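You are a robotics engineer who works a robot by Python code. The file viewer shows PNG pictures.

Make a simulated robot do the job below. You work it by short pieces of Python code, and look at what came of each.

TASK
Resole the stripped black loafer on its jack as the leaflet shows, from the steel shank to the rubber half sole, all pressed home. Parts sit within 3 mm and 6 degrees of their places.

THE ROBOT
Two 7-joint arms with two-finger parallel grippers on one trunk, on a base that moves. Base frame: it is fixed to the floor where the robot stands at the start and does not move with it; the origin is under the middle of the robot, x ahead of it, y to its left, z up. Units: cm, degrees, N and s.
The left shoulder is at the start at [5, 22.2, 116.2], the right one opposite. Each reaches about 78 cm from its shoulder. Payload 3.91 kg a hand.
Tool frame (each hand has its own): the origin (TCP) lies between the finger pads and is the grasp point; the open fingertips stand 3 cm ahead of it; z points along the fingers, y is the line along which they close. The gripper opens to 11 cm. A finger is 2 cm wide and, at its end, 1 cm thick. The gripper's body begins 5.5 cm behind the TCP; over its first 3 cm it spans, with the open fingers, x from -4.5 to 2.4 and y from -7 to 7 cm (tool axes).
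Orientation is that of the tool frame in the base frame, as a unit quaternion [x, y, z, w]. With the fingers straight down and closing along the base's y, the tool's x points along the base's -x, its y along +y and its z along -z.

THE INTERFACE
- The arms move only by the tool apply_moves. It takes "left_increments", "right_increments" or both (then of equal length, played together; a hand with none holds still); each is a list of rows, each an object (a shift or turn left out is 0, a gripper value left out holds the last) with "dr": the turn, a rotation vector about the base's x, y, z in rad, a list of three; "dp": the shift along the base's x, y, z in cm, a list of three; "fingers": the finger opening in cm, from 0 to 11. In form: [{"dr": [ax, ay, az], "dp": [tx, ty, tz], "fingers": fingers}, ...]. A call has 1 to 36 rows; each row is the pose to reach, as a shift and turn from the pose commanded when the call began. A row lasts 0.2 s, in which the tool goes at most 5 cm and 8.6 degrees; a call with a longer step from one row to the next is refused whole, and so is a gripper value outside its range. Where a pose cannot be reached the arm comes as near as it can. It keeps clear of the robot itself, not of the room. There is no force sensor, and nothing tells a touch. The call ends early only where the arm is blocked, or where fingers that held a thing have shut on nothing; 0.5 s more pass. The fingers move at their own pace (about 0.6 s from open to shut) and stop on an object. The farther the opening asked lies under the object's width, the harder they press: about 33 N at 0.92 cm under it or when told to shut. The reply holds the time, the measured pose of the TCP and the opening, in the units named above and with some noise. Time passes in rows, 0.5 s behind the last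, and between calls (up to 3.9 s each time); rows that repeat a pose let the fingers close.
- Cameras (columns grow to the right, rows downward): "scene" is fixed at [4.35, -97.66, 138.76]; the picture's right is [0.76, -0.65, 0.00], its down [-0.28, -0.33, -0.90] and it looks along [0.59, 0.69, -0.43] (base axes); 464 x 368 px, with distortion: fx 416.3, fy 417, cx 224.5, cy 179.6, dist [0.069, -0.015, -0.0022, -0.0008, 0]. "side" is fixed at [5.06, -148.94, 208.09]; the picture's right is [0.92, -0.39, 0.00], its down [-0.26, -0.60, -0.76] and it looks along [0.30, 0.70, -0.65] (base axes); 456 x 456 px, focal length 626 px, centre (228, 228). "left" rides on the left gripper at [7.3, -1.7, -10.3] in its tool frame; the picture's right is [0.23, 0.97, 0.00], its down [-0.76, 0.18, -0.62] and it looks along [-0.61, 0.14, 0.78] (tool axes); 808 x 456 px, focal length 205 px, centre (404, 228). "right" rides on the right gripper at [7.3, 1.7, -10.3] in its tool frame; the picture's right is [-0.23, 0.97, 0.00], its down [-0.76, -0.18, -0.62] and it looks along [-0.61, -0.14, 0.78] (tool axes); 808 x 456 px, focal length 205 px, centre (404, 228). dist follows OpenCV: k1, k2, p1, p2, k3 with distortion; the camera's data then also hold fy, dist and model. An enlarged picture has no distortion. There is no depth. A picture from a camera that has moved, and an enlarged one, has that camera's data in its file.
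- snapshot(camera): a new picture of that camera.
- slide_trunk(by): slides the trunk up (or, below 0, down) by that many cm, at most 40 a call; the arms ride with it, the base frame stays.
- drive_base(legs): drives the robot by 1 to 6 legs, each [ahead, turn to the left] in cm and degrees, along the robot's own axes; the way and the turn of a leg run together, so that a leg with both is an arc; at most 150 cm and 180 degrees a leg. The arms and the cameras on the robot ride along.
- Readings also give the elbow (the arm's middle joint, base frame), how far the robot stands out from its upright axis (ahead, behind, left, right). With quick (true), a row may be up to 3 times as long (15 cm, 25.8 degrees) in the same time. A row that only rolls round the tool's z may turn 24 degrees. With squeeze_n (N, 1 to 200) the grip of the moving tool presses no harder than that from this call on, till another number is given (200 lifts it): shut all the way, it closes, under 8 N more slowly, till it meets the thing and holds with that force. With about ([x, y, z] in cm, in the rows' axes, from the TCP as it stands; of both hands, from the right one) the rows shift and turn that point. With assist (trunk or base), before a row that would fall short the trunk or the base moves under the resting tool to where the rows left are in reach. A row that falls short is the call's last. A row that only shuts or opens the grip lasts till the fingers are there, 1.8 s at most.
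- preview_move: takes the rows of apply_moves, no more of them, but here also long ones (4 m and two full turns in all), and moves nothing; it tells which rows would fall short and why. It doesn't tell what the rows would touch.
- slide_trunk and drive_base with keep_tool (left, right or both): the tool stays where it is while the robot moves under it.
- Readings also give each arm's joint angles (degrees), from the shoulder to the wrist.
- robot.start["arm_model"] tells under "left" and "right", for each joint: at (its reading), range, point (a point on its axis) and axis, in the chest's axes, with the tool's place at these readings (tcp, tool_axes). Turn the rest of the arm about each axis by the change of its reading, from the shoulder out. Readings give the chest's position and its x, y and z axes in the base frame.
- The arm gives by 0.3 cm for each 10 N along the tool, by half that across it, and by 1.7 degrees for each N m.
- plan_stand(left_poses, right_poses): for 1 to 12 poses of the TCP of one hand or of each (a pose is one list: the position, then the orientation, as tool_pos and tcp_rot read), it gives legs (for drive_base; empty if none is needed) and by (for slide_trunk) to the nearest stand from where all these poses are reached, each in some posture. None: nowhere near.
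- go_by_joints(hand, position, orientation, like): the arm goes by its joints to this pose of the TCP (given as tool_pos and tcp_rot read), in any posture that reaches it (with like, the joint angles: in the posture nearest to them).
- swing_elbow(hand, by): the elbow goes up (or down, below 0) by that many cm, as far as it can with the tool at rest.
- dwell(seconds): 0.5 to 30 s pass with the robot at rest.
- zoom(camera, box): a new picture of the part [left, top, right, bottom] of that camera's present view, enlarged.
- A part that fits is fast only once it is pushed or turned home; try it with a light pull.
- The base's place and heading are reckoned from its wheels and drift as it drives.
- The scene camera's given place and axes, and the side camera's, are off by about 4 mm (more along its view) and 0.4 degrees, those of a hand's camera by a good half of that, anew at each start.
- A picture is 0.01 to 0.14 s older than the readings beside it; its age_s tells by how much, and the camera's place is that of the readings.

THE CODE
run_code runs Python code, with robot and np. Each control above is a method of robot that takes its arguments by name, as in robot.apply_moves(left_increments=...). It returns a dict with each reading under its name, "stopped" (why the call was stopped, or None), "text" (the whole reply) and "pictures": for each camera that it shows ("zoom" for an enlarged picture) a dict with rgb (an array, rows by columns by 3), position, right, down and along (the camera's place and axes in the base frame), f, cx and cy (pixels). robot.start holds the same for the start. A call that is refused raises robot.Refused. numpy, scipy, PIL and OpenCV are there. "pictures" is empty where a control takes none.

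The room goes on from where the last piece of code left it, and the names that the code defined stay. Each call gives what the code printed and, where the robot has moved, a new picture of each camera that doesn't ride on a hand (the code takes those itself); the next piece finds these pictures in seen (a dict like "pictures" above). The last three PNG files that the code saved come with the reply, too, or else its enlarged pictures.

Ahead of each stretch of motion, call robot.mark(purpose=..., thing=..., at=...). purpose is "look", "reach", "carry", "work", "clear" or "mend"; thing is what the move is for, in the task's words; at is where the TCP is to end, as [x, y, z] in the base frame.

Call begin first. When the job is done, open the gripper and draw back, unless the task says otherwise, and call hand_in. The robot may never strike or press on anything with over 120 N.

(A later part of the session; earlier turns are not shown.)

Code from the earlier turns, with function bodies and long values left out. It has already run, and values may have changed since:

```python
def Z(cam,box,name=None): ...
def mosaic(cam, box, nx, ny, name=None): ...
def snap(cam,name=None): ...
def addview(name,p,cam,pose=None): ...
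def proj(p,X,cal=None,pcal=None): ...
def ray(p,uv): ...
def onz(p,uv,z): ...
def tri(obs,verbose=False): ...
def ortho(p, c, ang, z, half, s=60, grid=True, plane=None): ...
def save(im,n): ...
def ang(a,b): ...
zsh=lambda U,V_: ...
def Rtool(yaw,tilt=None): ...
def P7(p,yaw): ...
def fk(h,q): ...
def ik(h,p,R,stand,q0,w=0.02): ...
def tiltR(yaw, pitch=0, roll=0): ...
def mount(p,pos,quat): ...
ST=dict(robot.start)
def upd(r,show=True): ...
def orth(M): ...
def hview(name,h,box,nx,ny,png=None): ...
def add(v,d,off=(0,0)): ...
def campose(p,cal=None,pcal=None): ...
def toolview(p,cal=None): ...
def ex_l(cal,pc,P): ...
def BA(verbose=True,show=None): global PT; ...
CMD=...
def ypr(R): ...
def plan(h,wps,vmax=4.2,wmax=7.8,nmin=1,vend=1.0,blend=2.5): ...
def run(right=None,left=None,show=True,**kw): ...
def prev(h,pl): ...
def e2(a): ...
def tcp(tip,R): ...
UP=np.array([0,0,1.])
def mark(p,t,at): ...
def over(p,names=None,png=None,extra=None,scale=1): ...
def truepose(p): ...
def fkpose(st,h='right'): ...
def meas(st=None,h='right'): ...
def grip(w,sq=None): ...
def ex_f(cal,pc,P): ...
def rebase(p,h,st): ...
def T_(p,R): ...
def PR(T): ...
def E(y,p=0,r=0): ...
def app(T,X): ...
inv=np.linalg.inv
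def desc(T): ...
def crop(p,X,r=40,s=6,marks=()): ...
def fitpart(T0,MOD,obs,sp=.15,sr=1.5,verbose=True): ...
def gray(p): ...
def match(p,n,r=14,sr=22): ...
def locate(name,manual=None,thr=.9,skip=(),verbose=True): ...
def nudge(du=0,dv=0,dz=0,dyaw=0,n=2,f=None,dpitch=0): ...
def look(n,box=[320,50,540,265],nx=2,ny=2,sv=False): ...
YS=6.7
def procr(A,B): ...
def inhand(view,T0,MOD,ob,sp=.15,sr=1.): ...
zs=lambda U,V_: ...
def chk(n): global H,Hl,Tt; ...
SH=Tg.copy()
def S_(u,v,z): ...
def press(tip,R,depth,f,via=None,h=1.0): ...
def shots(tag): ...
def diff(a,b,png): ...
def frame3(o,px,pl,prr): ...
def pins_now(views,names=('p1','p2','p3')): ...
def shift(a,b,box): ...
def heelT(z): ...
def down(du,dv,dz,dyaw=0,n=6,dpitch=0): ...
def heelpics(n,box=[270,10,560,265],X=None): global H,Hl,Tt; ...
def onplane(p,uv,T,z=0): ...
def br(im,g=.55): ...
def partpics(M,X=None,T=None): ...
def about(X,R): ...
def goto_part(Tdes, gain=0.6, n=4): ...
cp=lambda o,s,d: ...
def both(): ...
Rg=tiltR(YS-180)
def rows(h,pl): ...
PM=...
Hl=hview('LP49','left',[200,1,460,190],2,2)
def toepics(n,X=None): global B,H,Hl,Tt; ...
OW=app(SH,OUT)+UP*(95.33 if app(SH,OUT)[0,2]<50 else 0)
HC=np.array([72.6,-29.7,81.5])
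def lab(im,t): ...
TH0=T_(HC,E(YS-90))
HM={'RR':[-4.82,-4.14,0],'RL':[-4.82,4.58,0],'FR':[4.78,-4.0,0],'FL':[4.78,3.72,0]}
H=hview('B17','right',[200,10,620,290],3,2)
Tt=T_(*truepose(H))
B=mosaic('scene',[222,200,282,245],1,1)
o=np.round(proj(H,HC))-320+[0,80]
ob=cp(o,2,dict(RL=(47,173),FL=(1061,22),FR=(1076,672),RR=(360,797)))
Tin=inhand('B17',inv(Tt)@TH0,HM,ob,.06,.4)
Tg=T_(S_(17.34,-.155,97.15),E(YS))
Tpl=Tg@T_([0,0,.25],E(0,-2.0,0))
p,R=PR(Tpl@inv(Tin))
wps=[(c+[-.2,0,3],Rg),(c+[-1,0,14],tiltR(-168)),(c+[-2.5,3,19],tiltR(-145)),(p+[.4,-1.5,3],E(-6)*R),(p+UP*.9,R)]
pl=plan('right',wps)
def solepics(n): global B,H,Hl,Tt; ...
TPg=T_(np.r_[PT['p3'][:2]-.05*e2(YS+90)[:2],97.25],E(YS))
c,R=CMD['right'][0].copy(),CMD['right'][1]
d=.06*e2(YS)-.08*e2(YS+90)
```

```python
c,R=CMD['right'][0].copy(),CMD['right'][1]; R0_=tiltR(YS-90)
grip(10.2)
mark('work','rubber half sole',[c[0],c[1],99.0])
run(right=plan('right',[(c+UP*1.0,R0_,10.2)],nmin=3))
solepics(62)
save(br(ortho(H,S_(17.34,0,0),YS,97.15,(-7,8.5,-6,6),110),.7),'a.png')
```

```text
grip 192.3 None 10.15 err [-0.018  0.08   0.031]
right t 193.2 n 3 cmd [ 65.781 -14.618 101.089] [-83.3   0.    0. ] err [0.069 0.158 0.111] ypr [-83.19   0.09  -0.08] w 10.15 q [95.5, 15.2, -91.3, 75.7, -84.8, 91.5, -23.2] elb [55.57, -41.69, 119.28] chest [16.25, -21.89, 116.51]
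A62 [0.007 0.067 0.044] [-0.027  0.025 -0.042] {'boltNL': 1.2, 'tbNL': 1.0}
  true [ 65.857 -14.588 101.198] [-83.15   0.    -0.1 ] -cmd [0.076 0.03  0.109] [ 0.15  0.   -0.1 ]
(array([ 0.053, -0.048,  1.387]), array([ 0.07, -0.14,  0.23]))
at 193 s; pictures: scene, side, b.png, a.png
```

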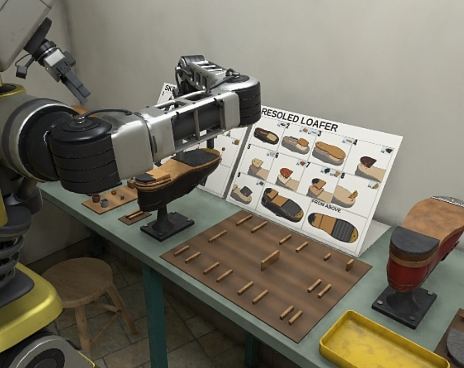

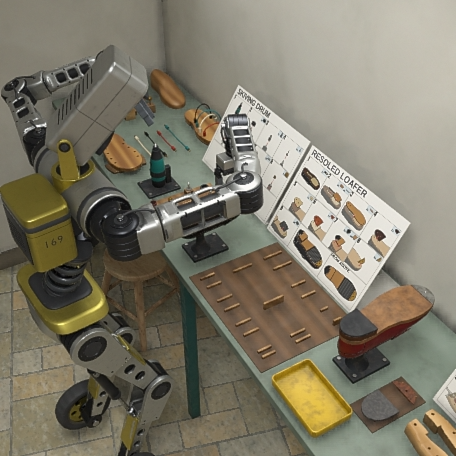

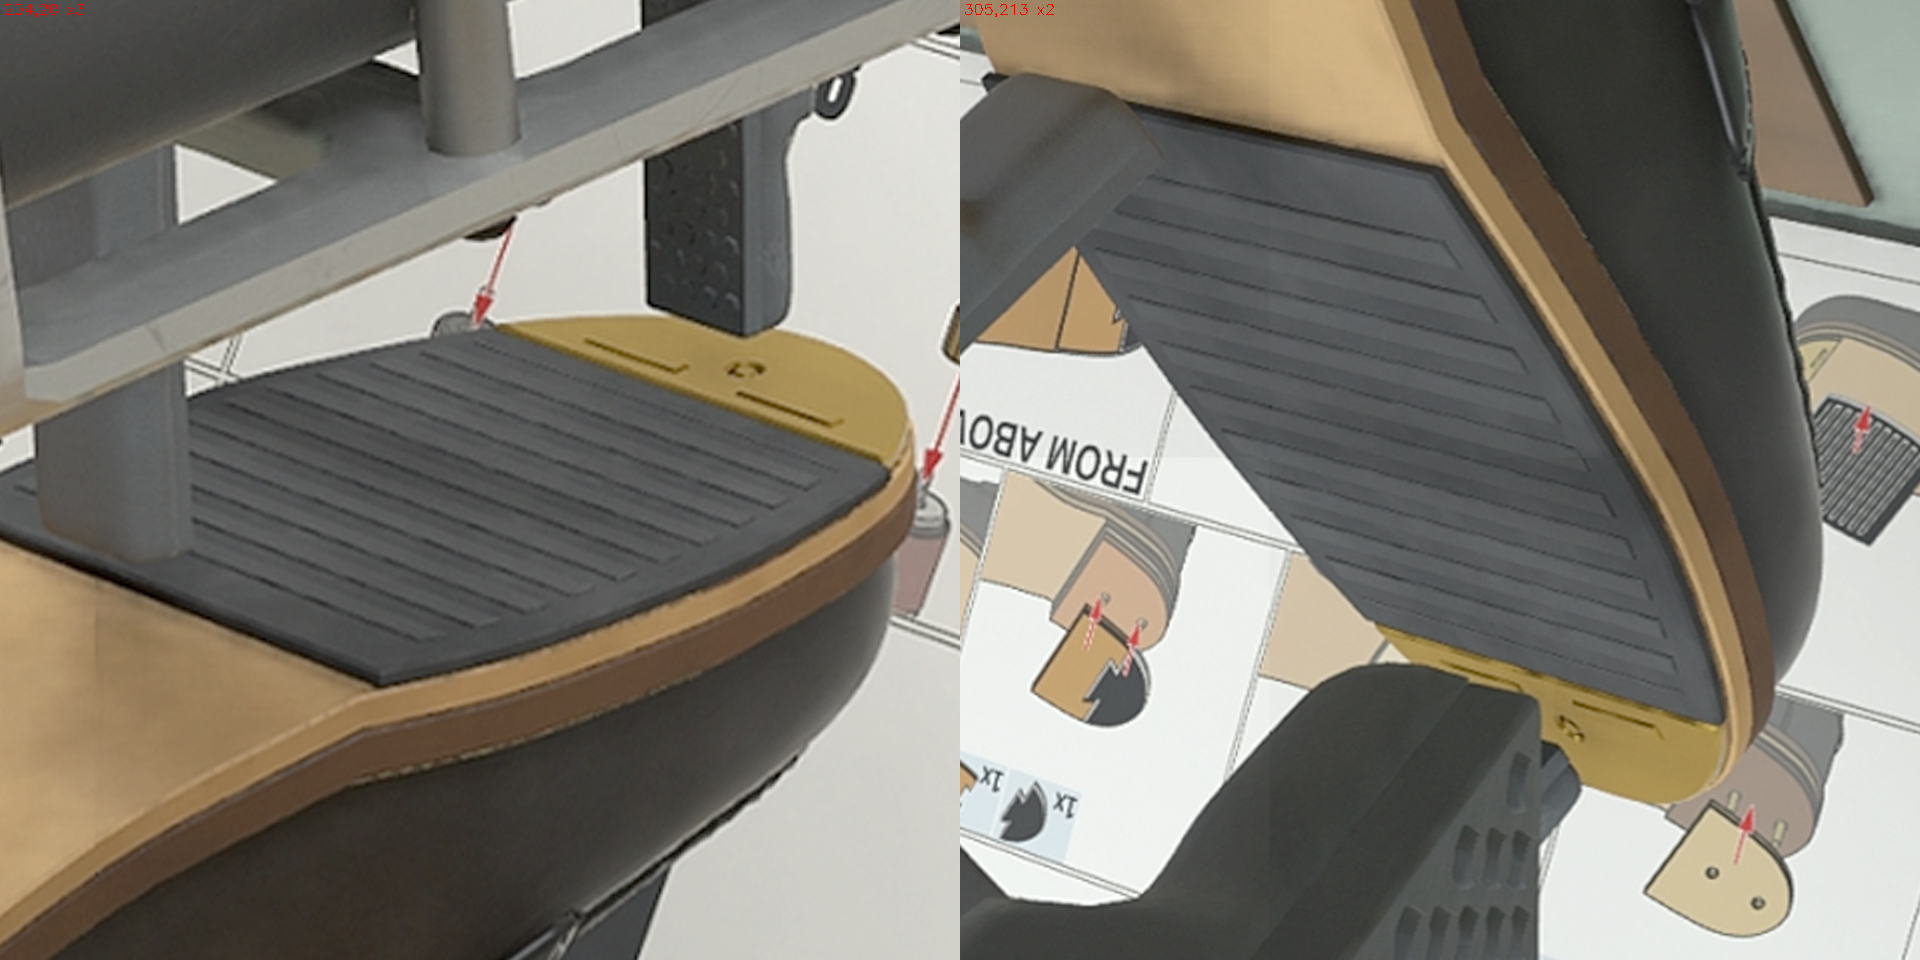

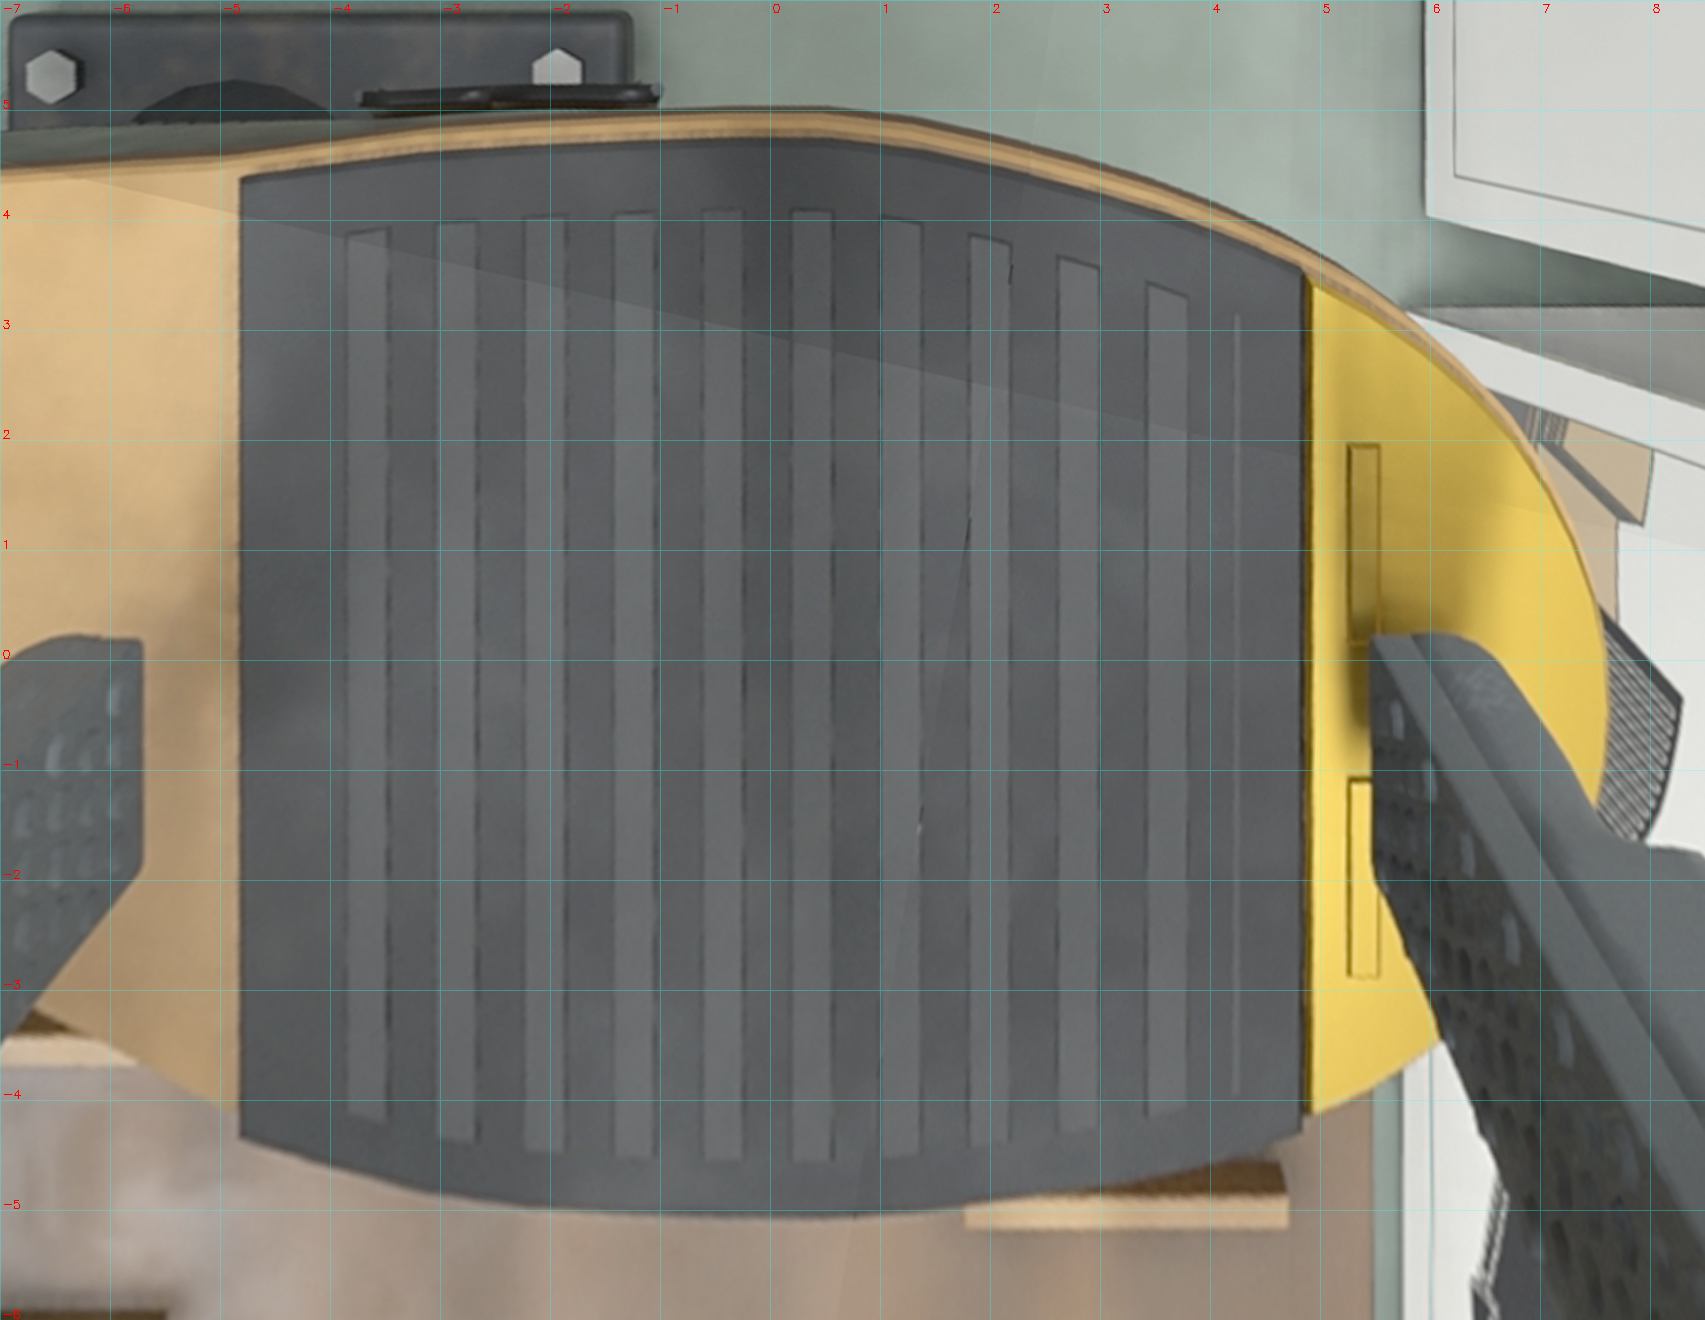

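```python
p=S_(17.3,-.2,100.18); R=R0_
run(right=[(p+UP*.85,R,4.),(p+UP*.8,R,4.),(p+UP*.7,R,4.),(p+UP*.5,R,4.),(p+UP*.2,R,4.),(p-UP*.25,R,4.),(p-UP*.85,R,4.),(p-UP*1.35,R,4.)])
solepics(63)
```

```text
right t 195.5 n 8 cmd [ 65.789 -14.537  98.83 ] [-83.3   0.    0. ] err [-0.259  0.077  1.4  ] ypr [-83.03   0.     0.  ] w 4.39 q [94.4, 15.3, -91.7, 76.4, -85.6, 90.5, -23.0] elb [56.0, -41.45, 118.74] chest [15.98, -21.99, 116.55]
A63 [ 0.005  0.031 -0.01 ] [ 0.005  0.006 -0.032] {'boltNL': 1.8, 'tbNL': 1.0}
  true [ 65.474 -14.528 100.269] [-82.97   0.06  -0.03] -cmd [-0.316  0.009  1.439] [ 0.33  0.06 -0.03]
(array([-0.318,  0.059,  0.458]), array([ 0.25, -0.21,  0.29]))
at 195 s; pictures: scene, side, b.png, a.png
```

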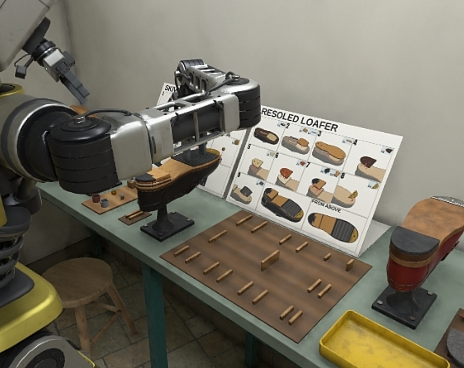

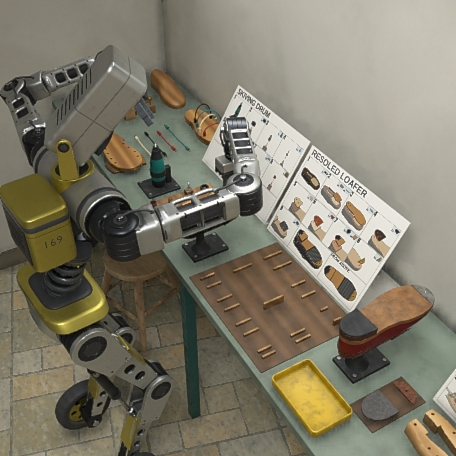

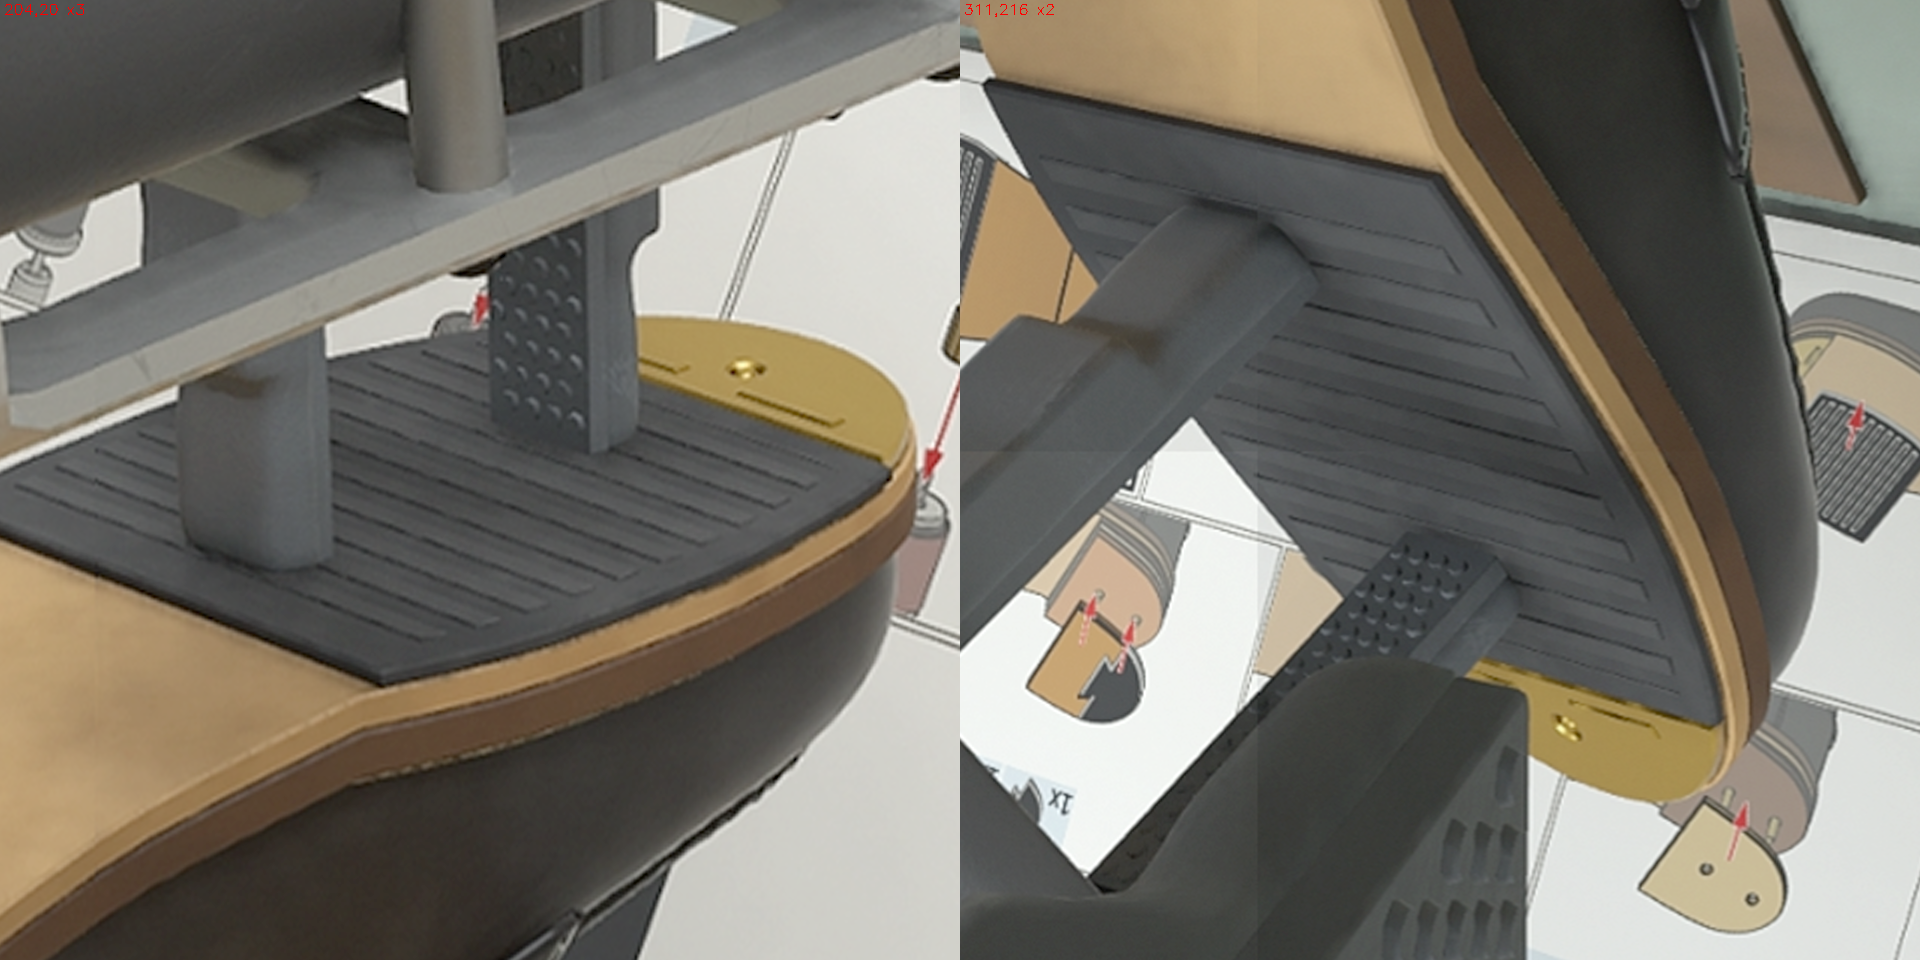

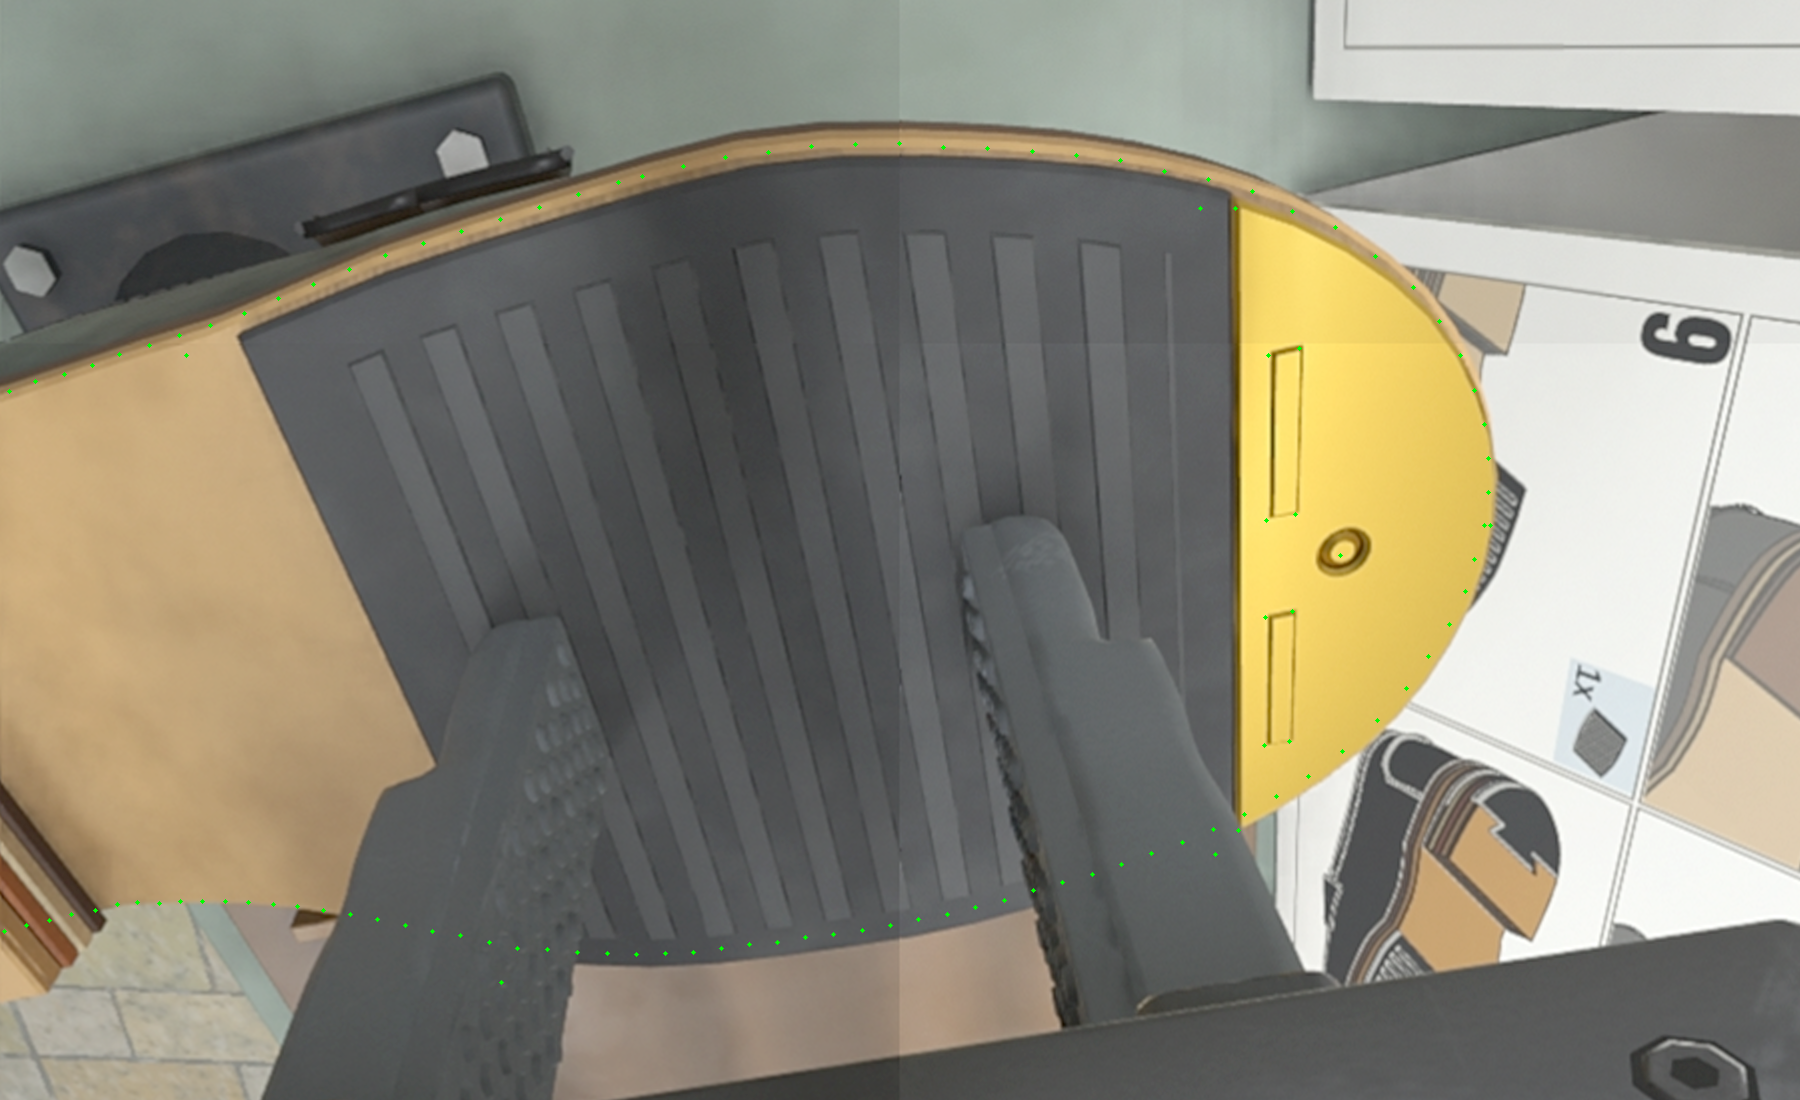

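```python
B63=B
q=S_(17.4,-.19,100.06); Rw=tiltR(YS)
mark('work','rubber half sole',q+UP*.25)
pl=[(p-UP*.7,R,4.),(p+UP*.1,R,4.)]
c0=CMD['right']; CMD['right']=[p+UP*.1,R]
pl+=plan('right',[(p+UP*1.1,tiltR(YS-86),4.),(q+UP*1.4,tiltR(YS-45),9.),(q+UP*1.1,tiltR(YS-3),10.7),(q,Rw,10.7)],vend=.5,blend=1.)
CMD['right']=c0; prev('right',pl); print([(round(a[2],2),round(ypr(b)[0])) for a,b,f in pl])
run(right=pl)
solepics(64)
W_=list(app(Tt,[[x,y*ST['right_width']/2,3] for x in(-1,1) for y in(-1,1)]))
save(br(np.hstack([crop(B,S_(17.4,-5,97),80,6,W_),crop(Hl,S_(17.4,5,97),96,5,W_)]),.7),'b.png'); print(app(inv(SH),W_))
```

```text
17 every row is in reach
[(np.float64(99.48), -83), (np.float64(100.28), -83), (np.float64(101.01), -80), (np.float64(101.3), -75), (np.float64(101.33), -68), (np.float64(101.36), -60), (np.float64(101.4), -53), (np.float64(101.43), -45), (np.float64(101.45), -37), (np.float64(101.4), -30), (np.float64(101.35), -22), (np.float64(101.29), -15), (np.float64(101.24), -7), (np.float64(101.2), -1), (np.float64(101.1), 3), (np.float64(100.45), 6), (np.float64(100.06), 7)]
right t 199.4 n 17 cmd [ 65.887 -14.516 100.06 ] [6.7 0.  0. ] err [ 0.063 -0.034  0.14 ] ypr [ 6.77 -0.01  0.11] w 10.71 q [92.9, 15.5, -89.4, 76.0, -87.5, 91.8, -113.2] elb [55.99, -41.67, 117.97] chest [16.21, -22.01, 116.56]
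A64 [0.037 0.065 0.065] [-0.006  0.119  0.019] {'matBR': 1.1, 'tbFR': 0.9, 'dbFR': 0.4, 'dk': 1.2, 'ds': 1.1, 'fj': 0.3, 'f1': 1.3, 'f3': 0.4}
  true [ 66.027 -14.575 100.169] [ 6.83 -0.02  0.27] -cmd [ 0.14  -0.059  0.109] [ 0.13 -0.02  0.27]
(array([ 0.138, -0.062,  0.358]), array([90.05, -0.5 ,  0.21]))
[[18.545 -5.604 97.144]
 [18.521  5.106 97.194]
 [16.545 -5.608 97.144]
 [16.521  5.102 97.194]]
at 199 s; pictures: scene, side, a.png, b.png
```

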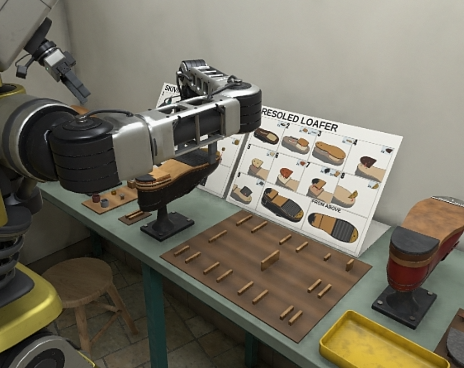

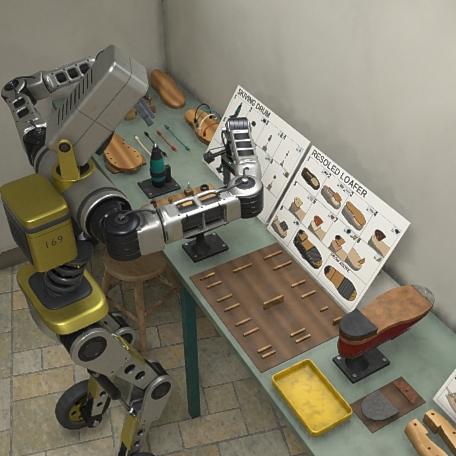

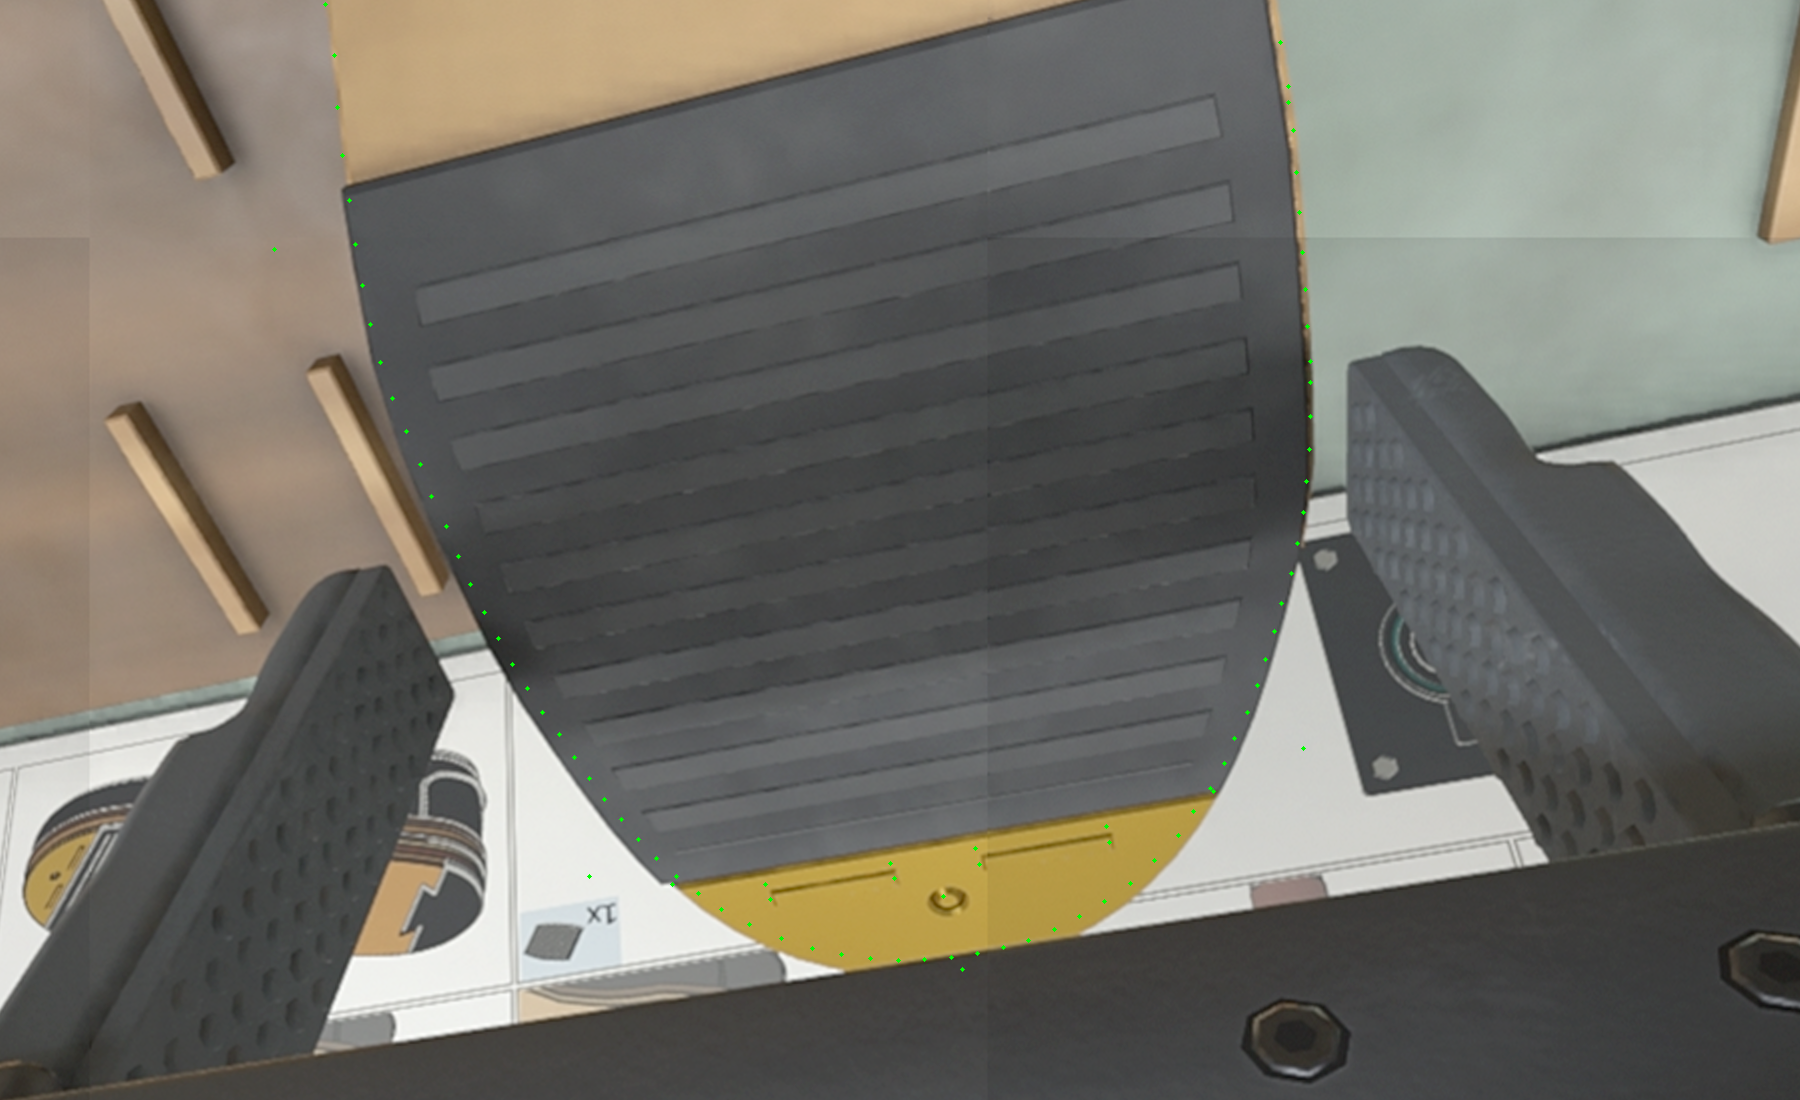

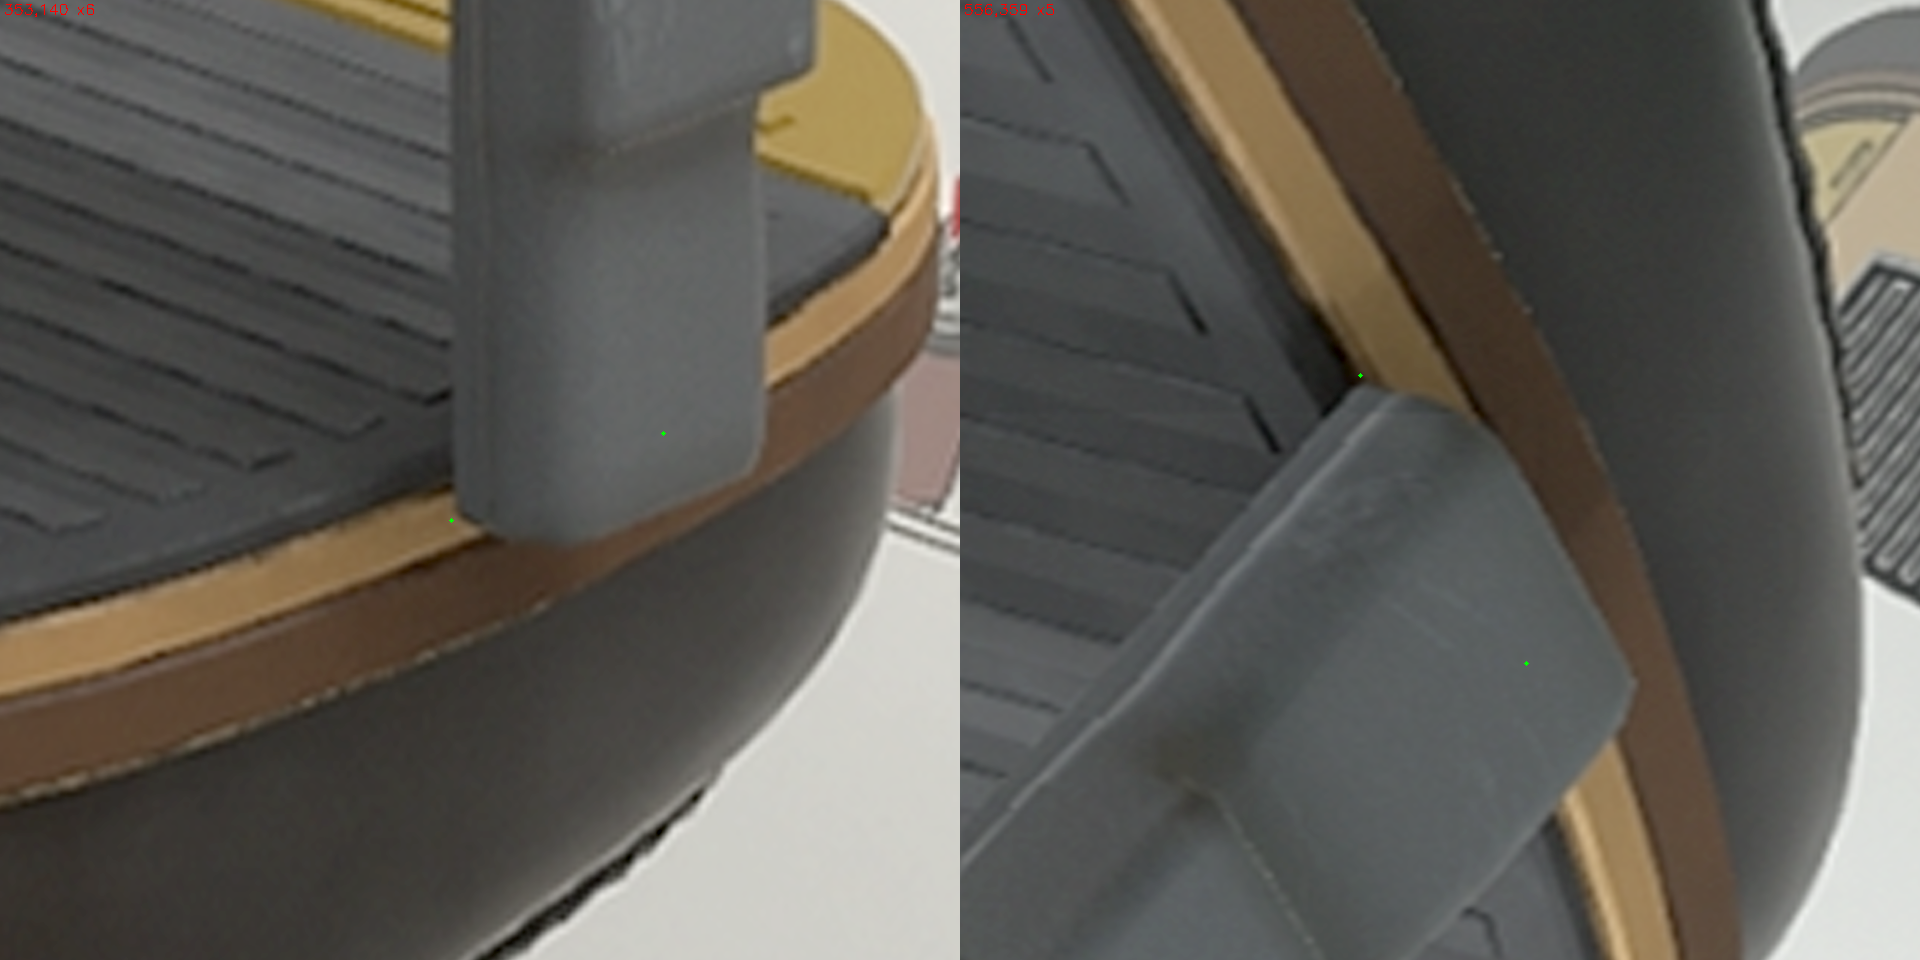

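```python
q=CMD['right'][0]-UP*.12+.04*e2(YS+90)
run(right=[(q,Rw,10.2)])
grip(9.3,4)
solepics(65); B65,H65,Hl65=B,H,Hl
W_=list(app(Tt,[[x,y*ST['right_width']/2,3] for x in(-1,1) for y in(-1,1)]))
save(br(np.hstack([crop(B,S_(17.4,-5,97),80,6,W_),crop(Hl,S_(17.4,5,97),96,5,W_)]),.7),'b.png'); print(app(inv(SH),W_))
```

```text
right t 200.1 n 1 cmd [ 65.883 -14.476  99.94 ] [6.7 0.  0. ] err [-0.023  0.076  0.   ] ypr [ 6.77 -0.12  0.11] w 10.22 q [92.8, 15.4, -89.4, 76.1, -87.6, 91.7, -113.0] elb [55.99, -41.67, 117.97] chest [16.21, -22.01, 116.56]
grip 201.2 None 9.74 err [-0.045 -0.017  0.067]
A65 [0.004 0.078 0.046] [-0.008  0.055  0.029] {'matBR': 0.8, 'tbFR': 1.4, 'dbFR': 0.6, 'dk': 1.2, 'ds': 1.1, 'fj': 0.2, 'f3': 0.5}
  true [ 65.93  -14.486 100.021] [ 6.8  -0.12  0.24] -cmd [ 0.047 -0.011  0.081] [ 0.1  -0.12  0.24]
(array([0.056, 0.036, 0.21 ]), array([90.02, -0.47,  0.11]))
[[18.46  -5.022 97.003]
 [18.443  4.718 97.044]
 [16.46  -5.025 96.998]
 [16.443  4.715 97.04 ]]
at 201 s; pictures: scene, side, a.png, b.png
```

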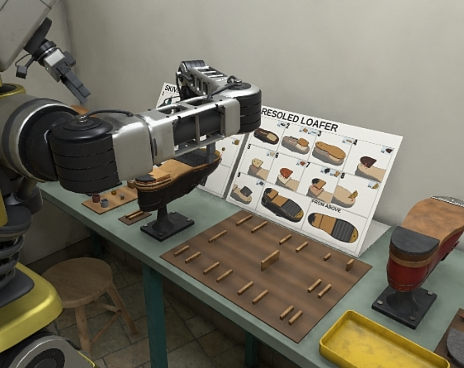

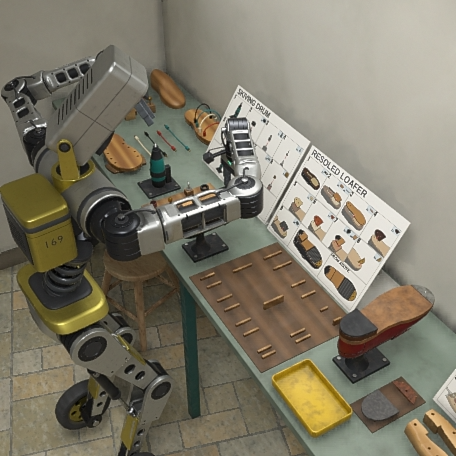

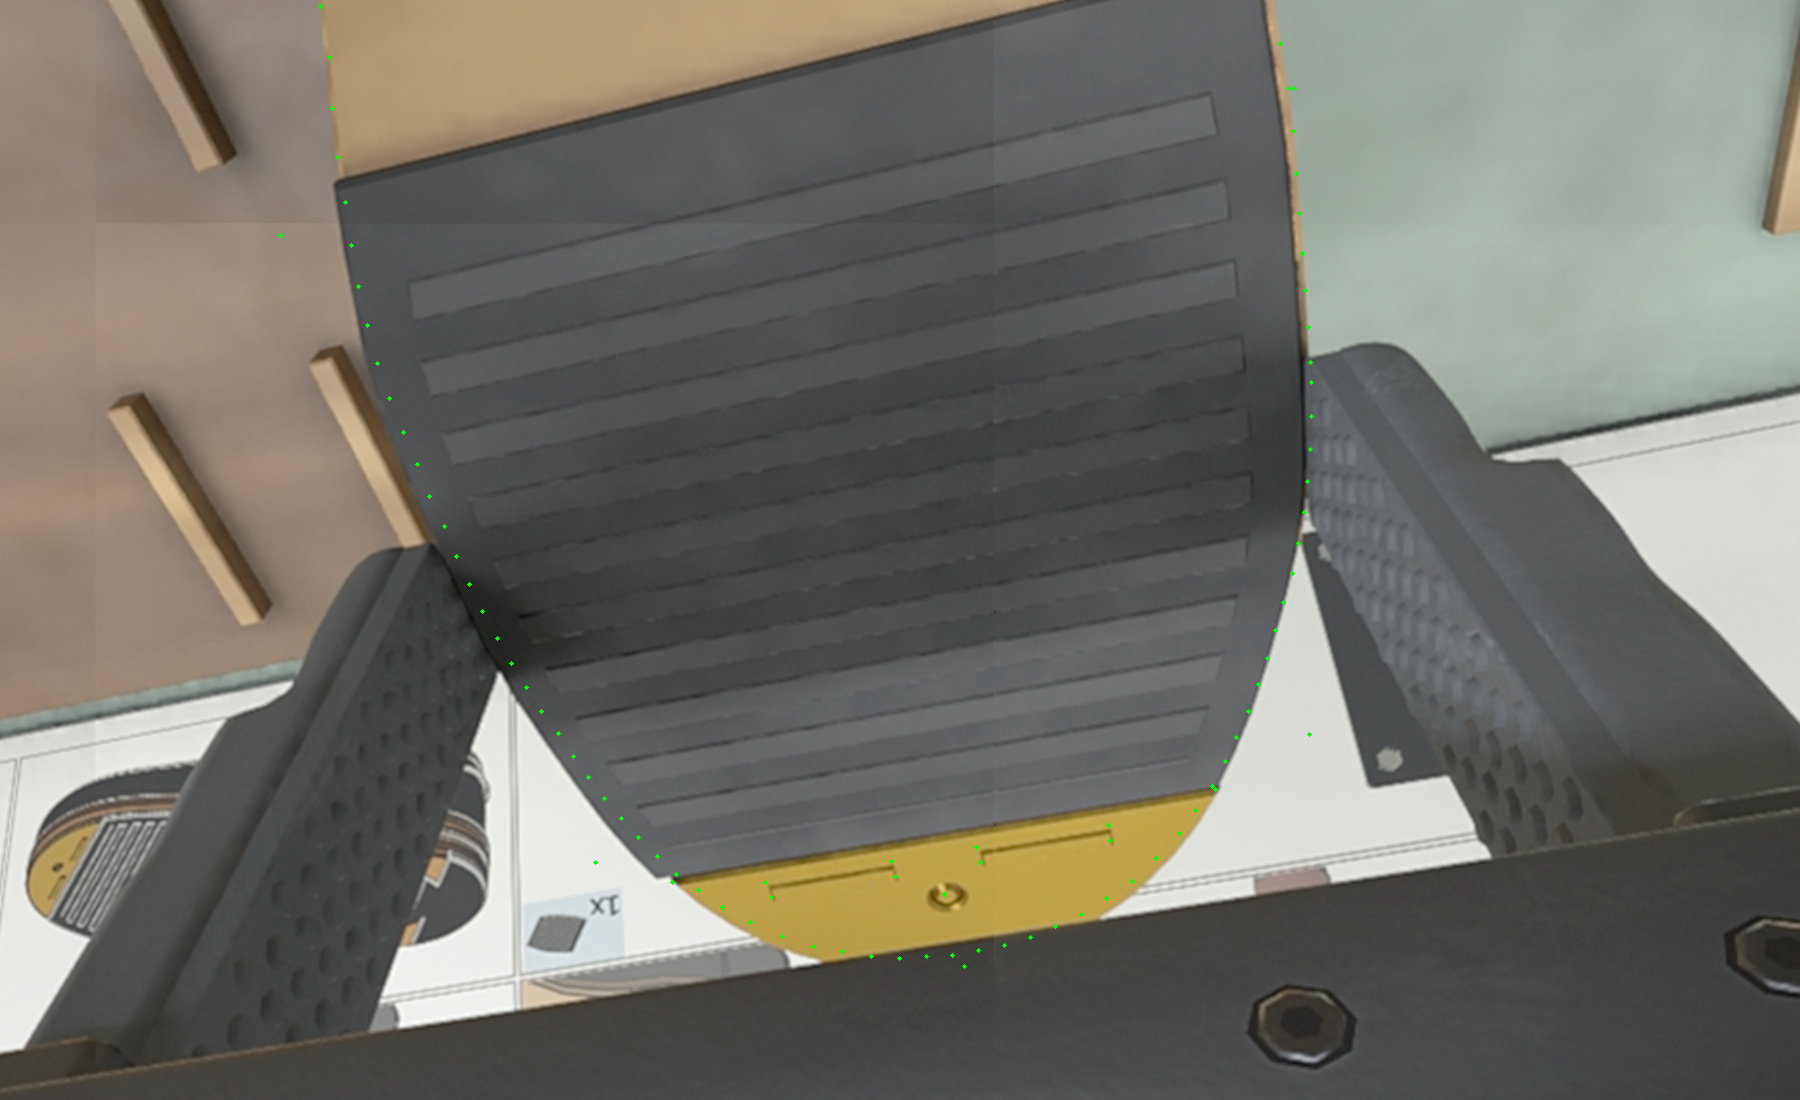

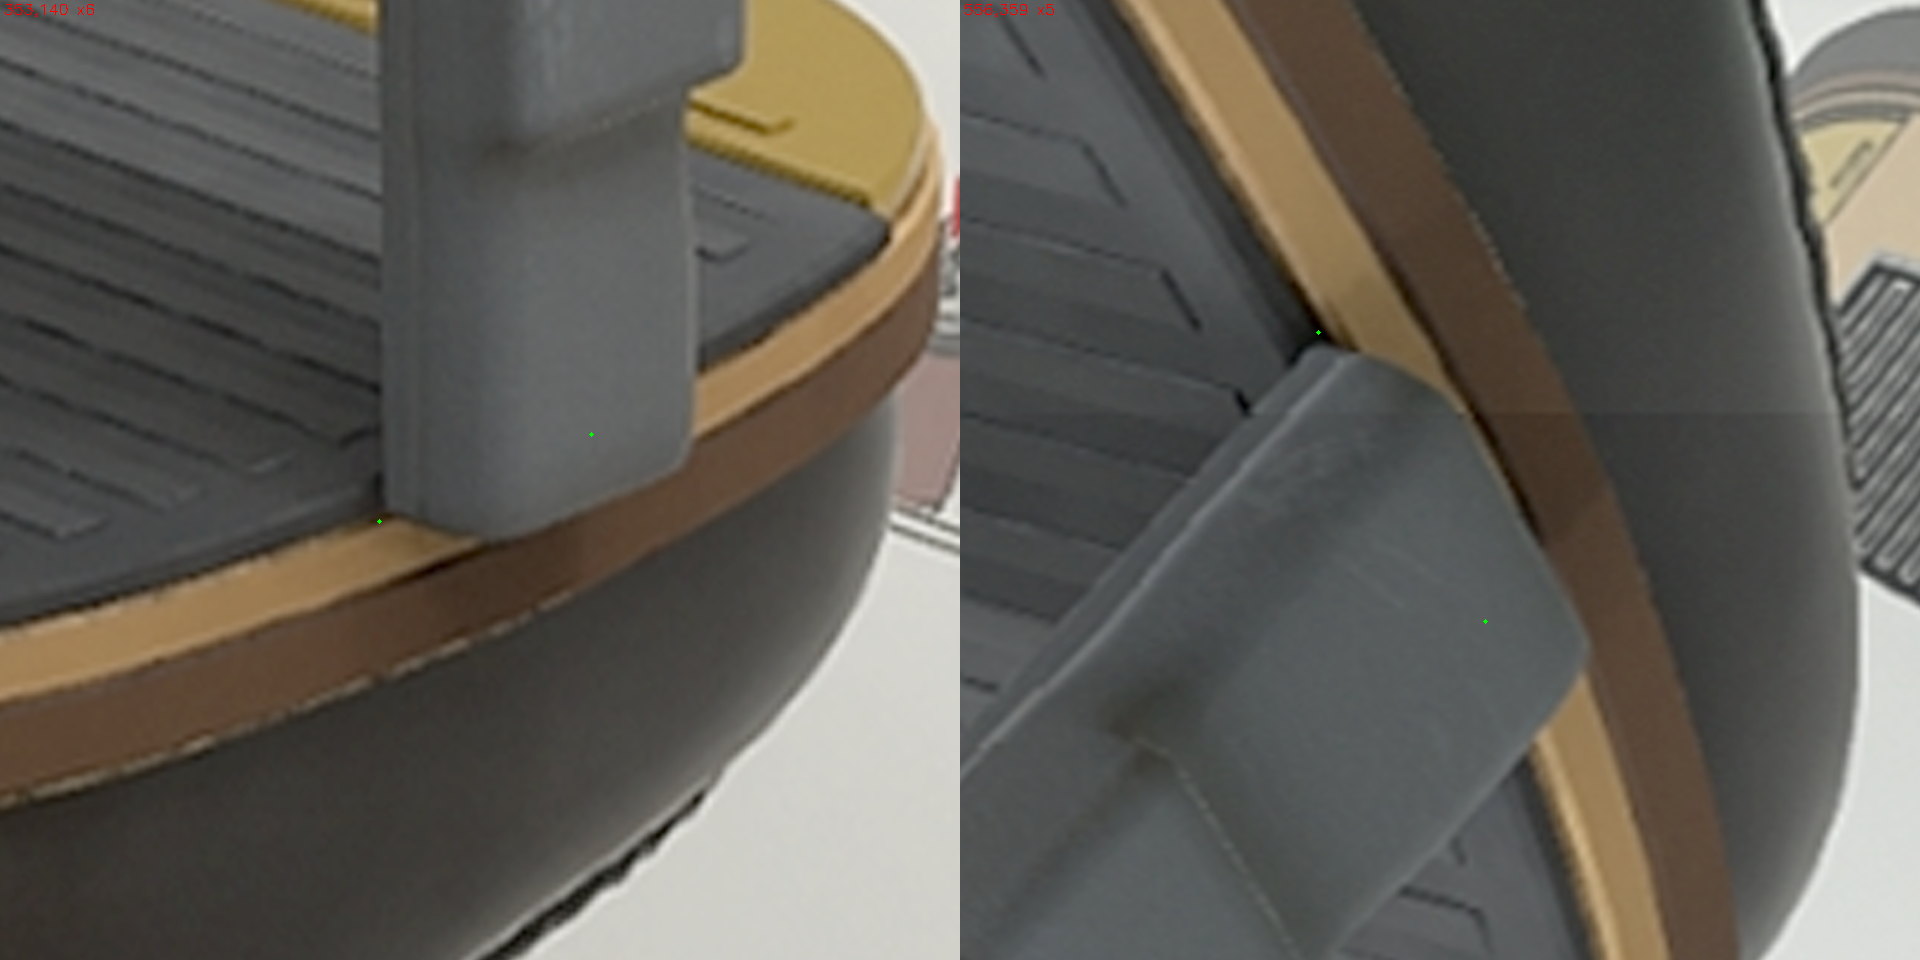

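```python
r=run(right=[(q+UP*z,Rw,9.3) for z in (.08,.17,.25)])
solepics(66)
save(br(np.vstack([np.hstack([crop(b,S_(17.4,-2,97),160,3)[150:800] for b in (B65,B)]),np.hstack([crop(b,S_(17.4,3,97),160,3) for b in (Hl65,Hl)])]),.7),'b.png')
```

```text
right t 201.9 n 3 cmd [ 65.883 -14.476 100.19 ] [6.7 0.  0. ] err [-0.043  0.096 -0.21 ] ypr [ 6.88 -0.01  0.23] w 9.74 q [92.9, 15.4, -89.4, 76.1, -87.5, 91.8, -113.1] elb [55.69, -41.69, 118.09] chest [16.23, -21.99, 116.55]
A66 [0.002 0.073 0.042] [-0.015  0.009  0.027] {'matBR': 0.5, 'tbFR': 1.0, 'dbFR': 0.6, 'dk': 1.2, 'ds': 1.0, 'fj': 0.3, 'f3': 0.5}
  true [ 65.92  -14.497 100.068] [ 6.87 -0.02  0.25] -cmd [ 0.037 -0.021 -0.122] [ 0.17 -0.02  0.25]
(array([0.041, 0.027, 0.257]), array([90.09, -0.48,  0.2 ]))
at 202 s; pictures: scene, side, a.png, b.png
```

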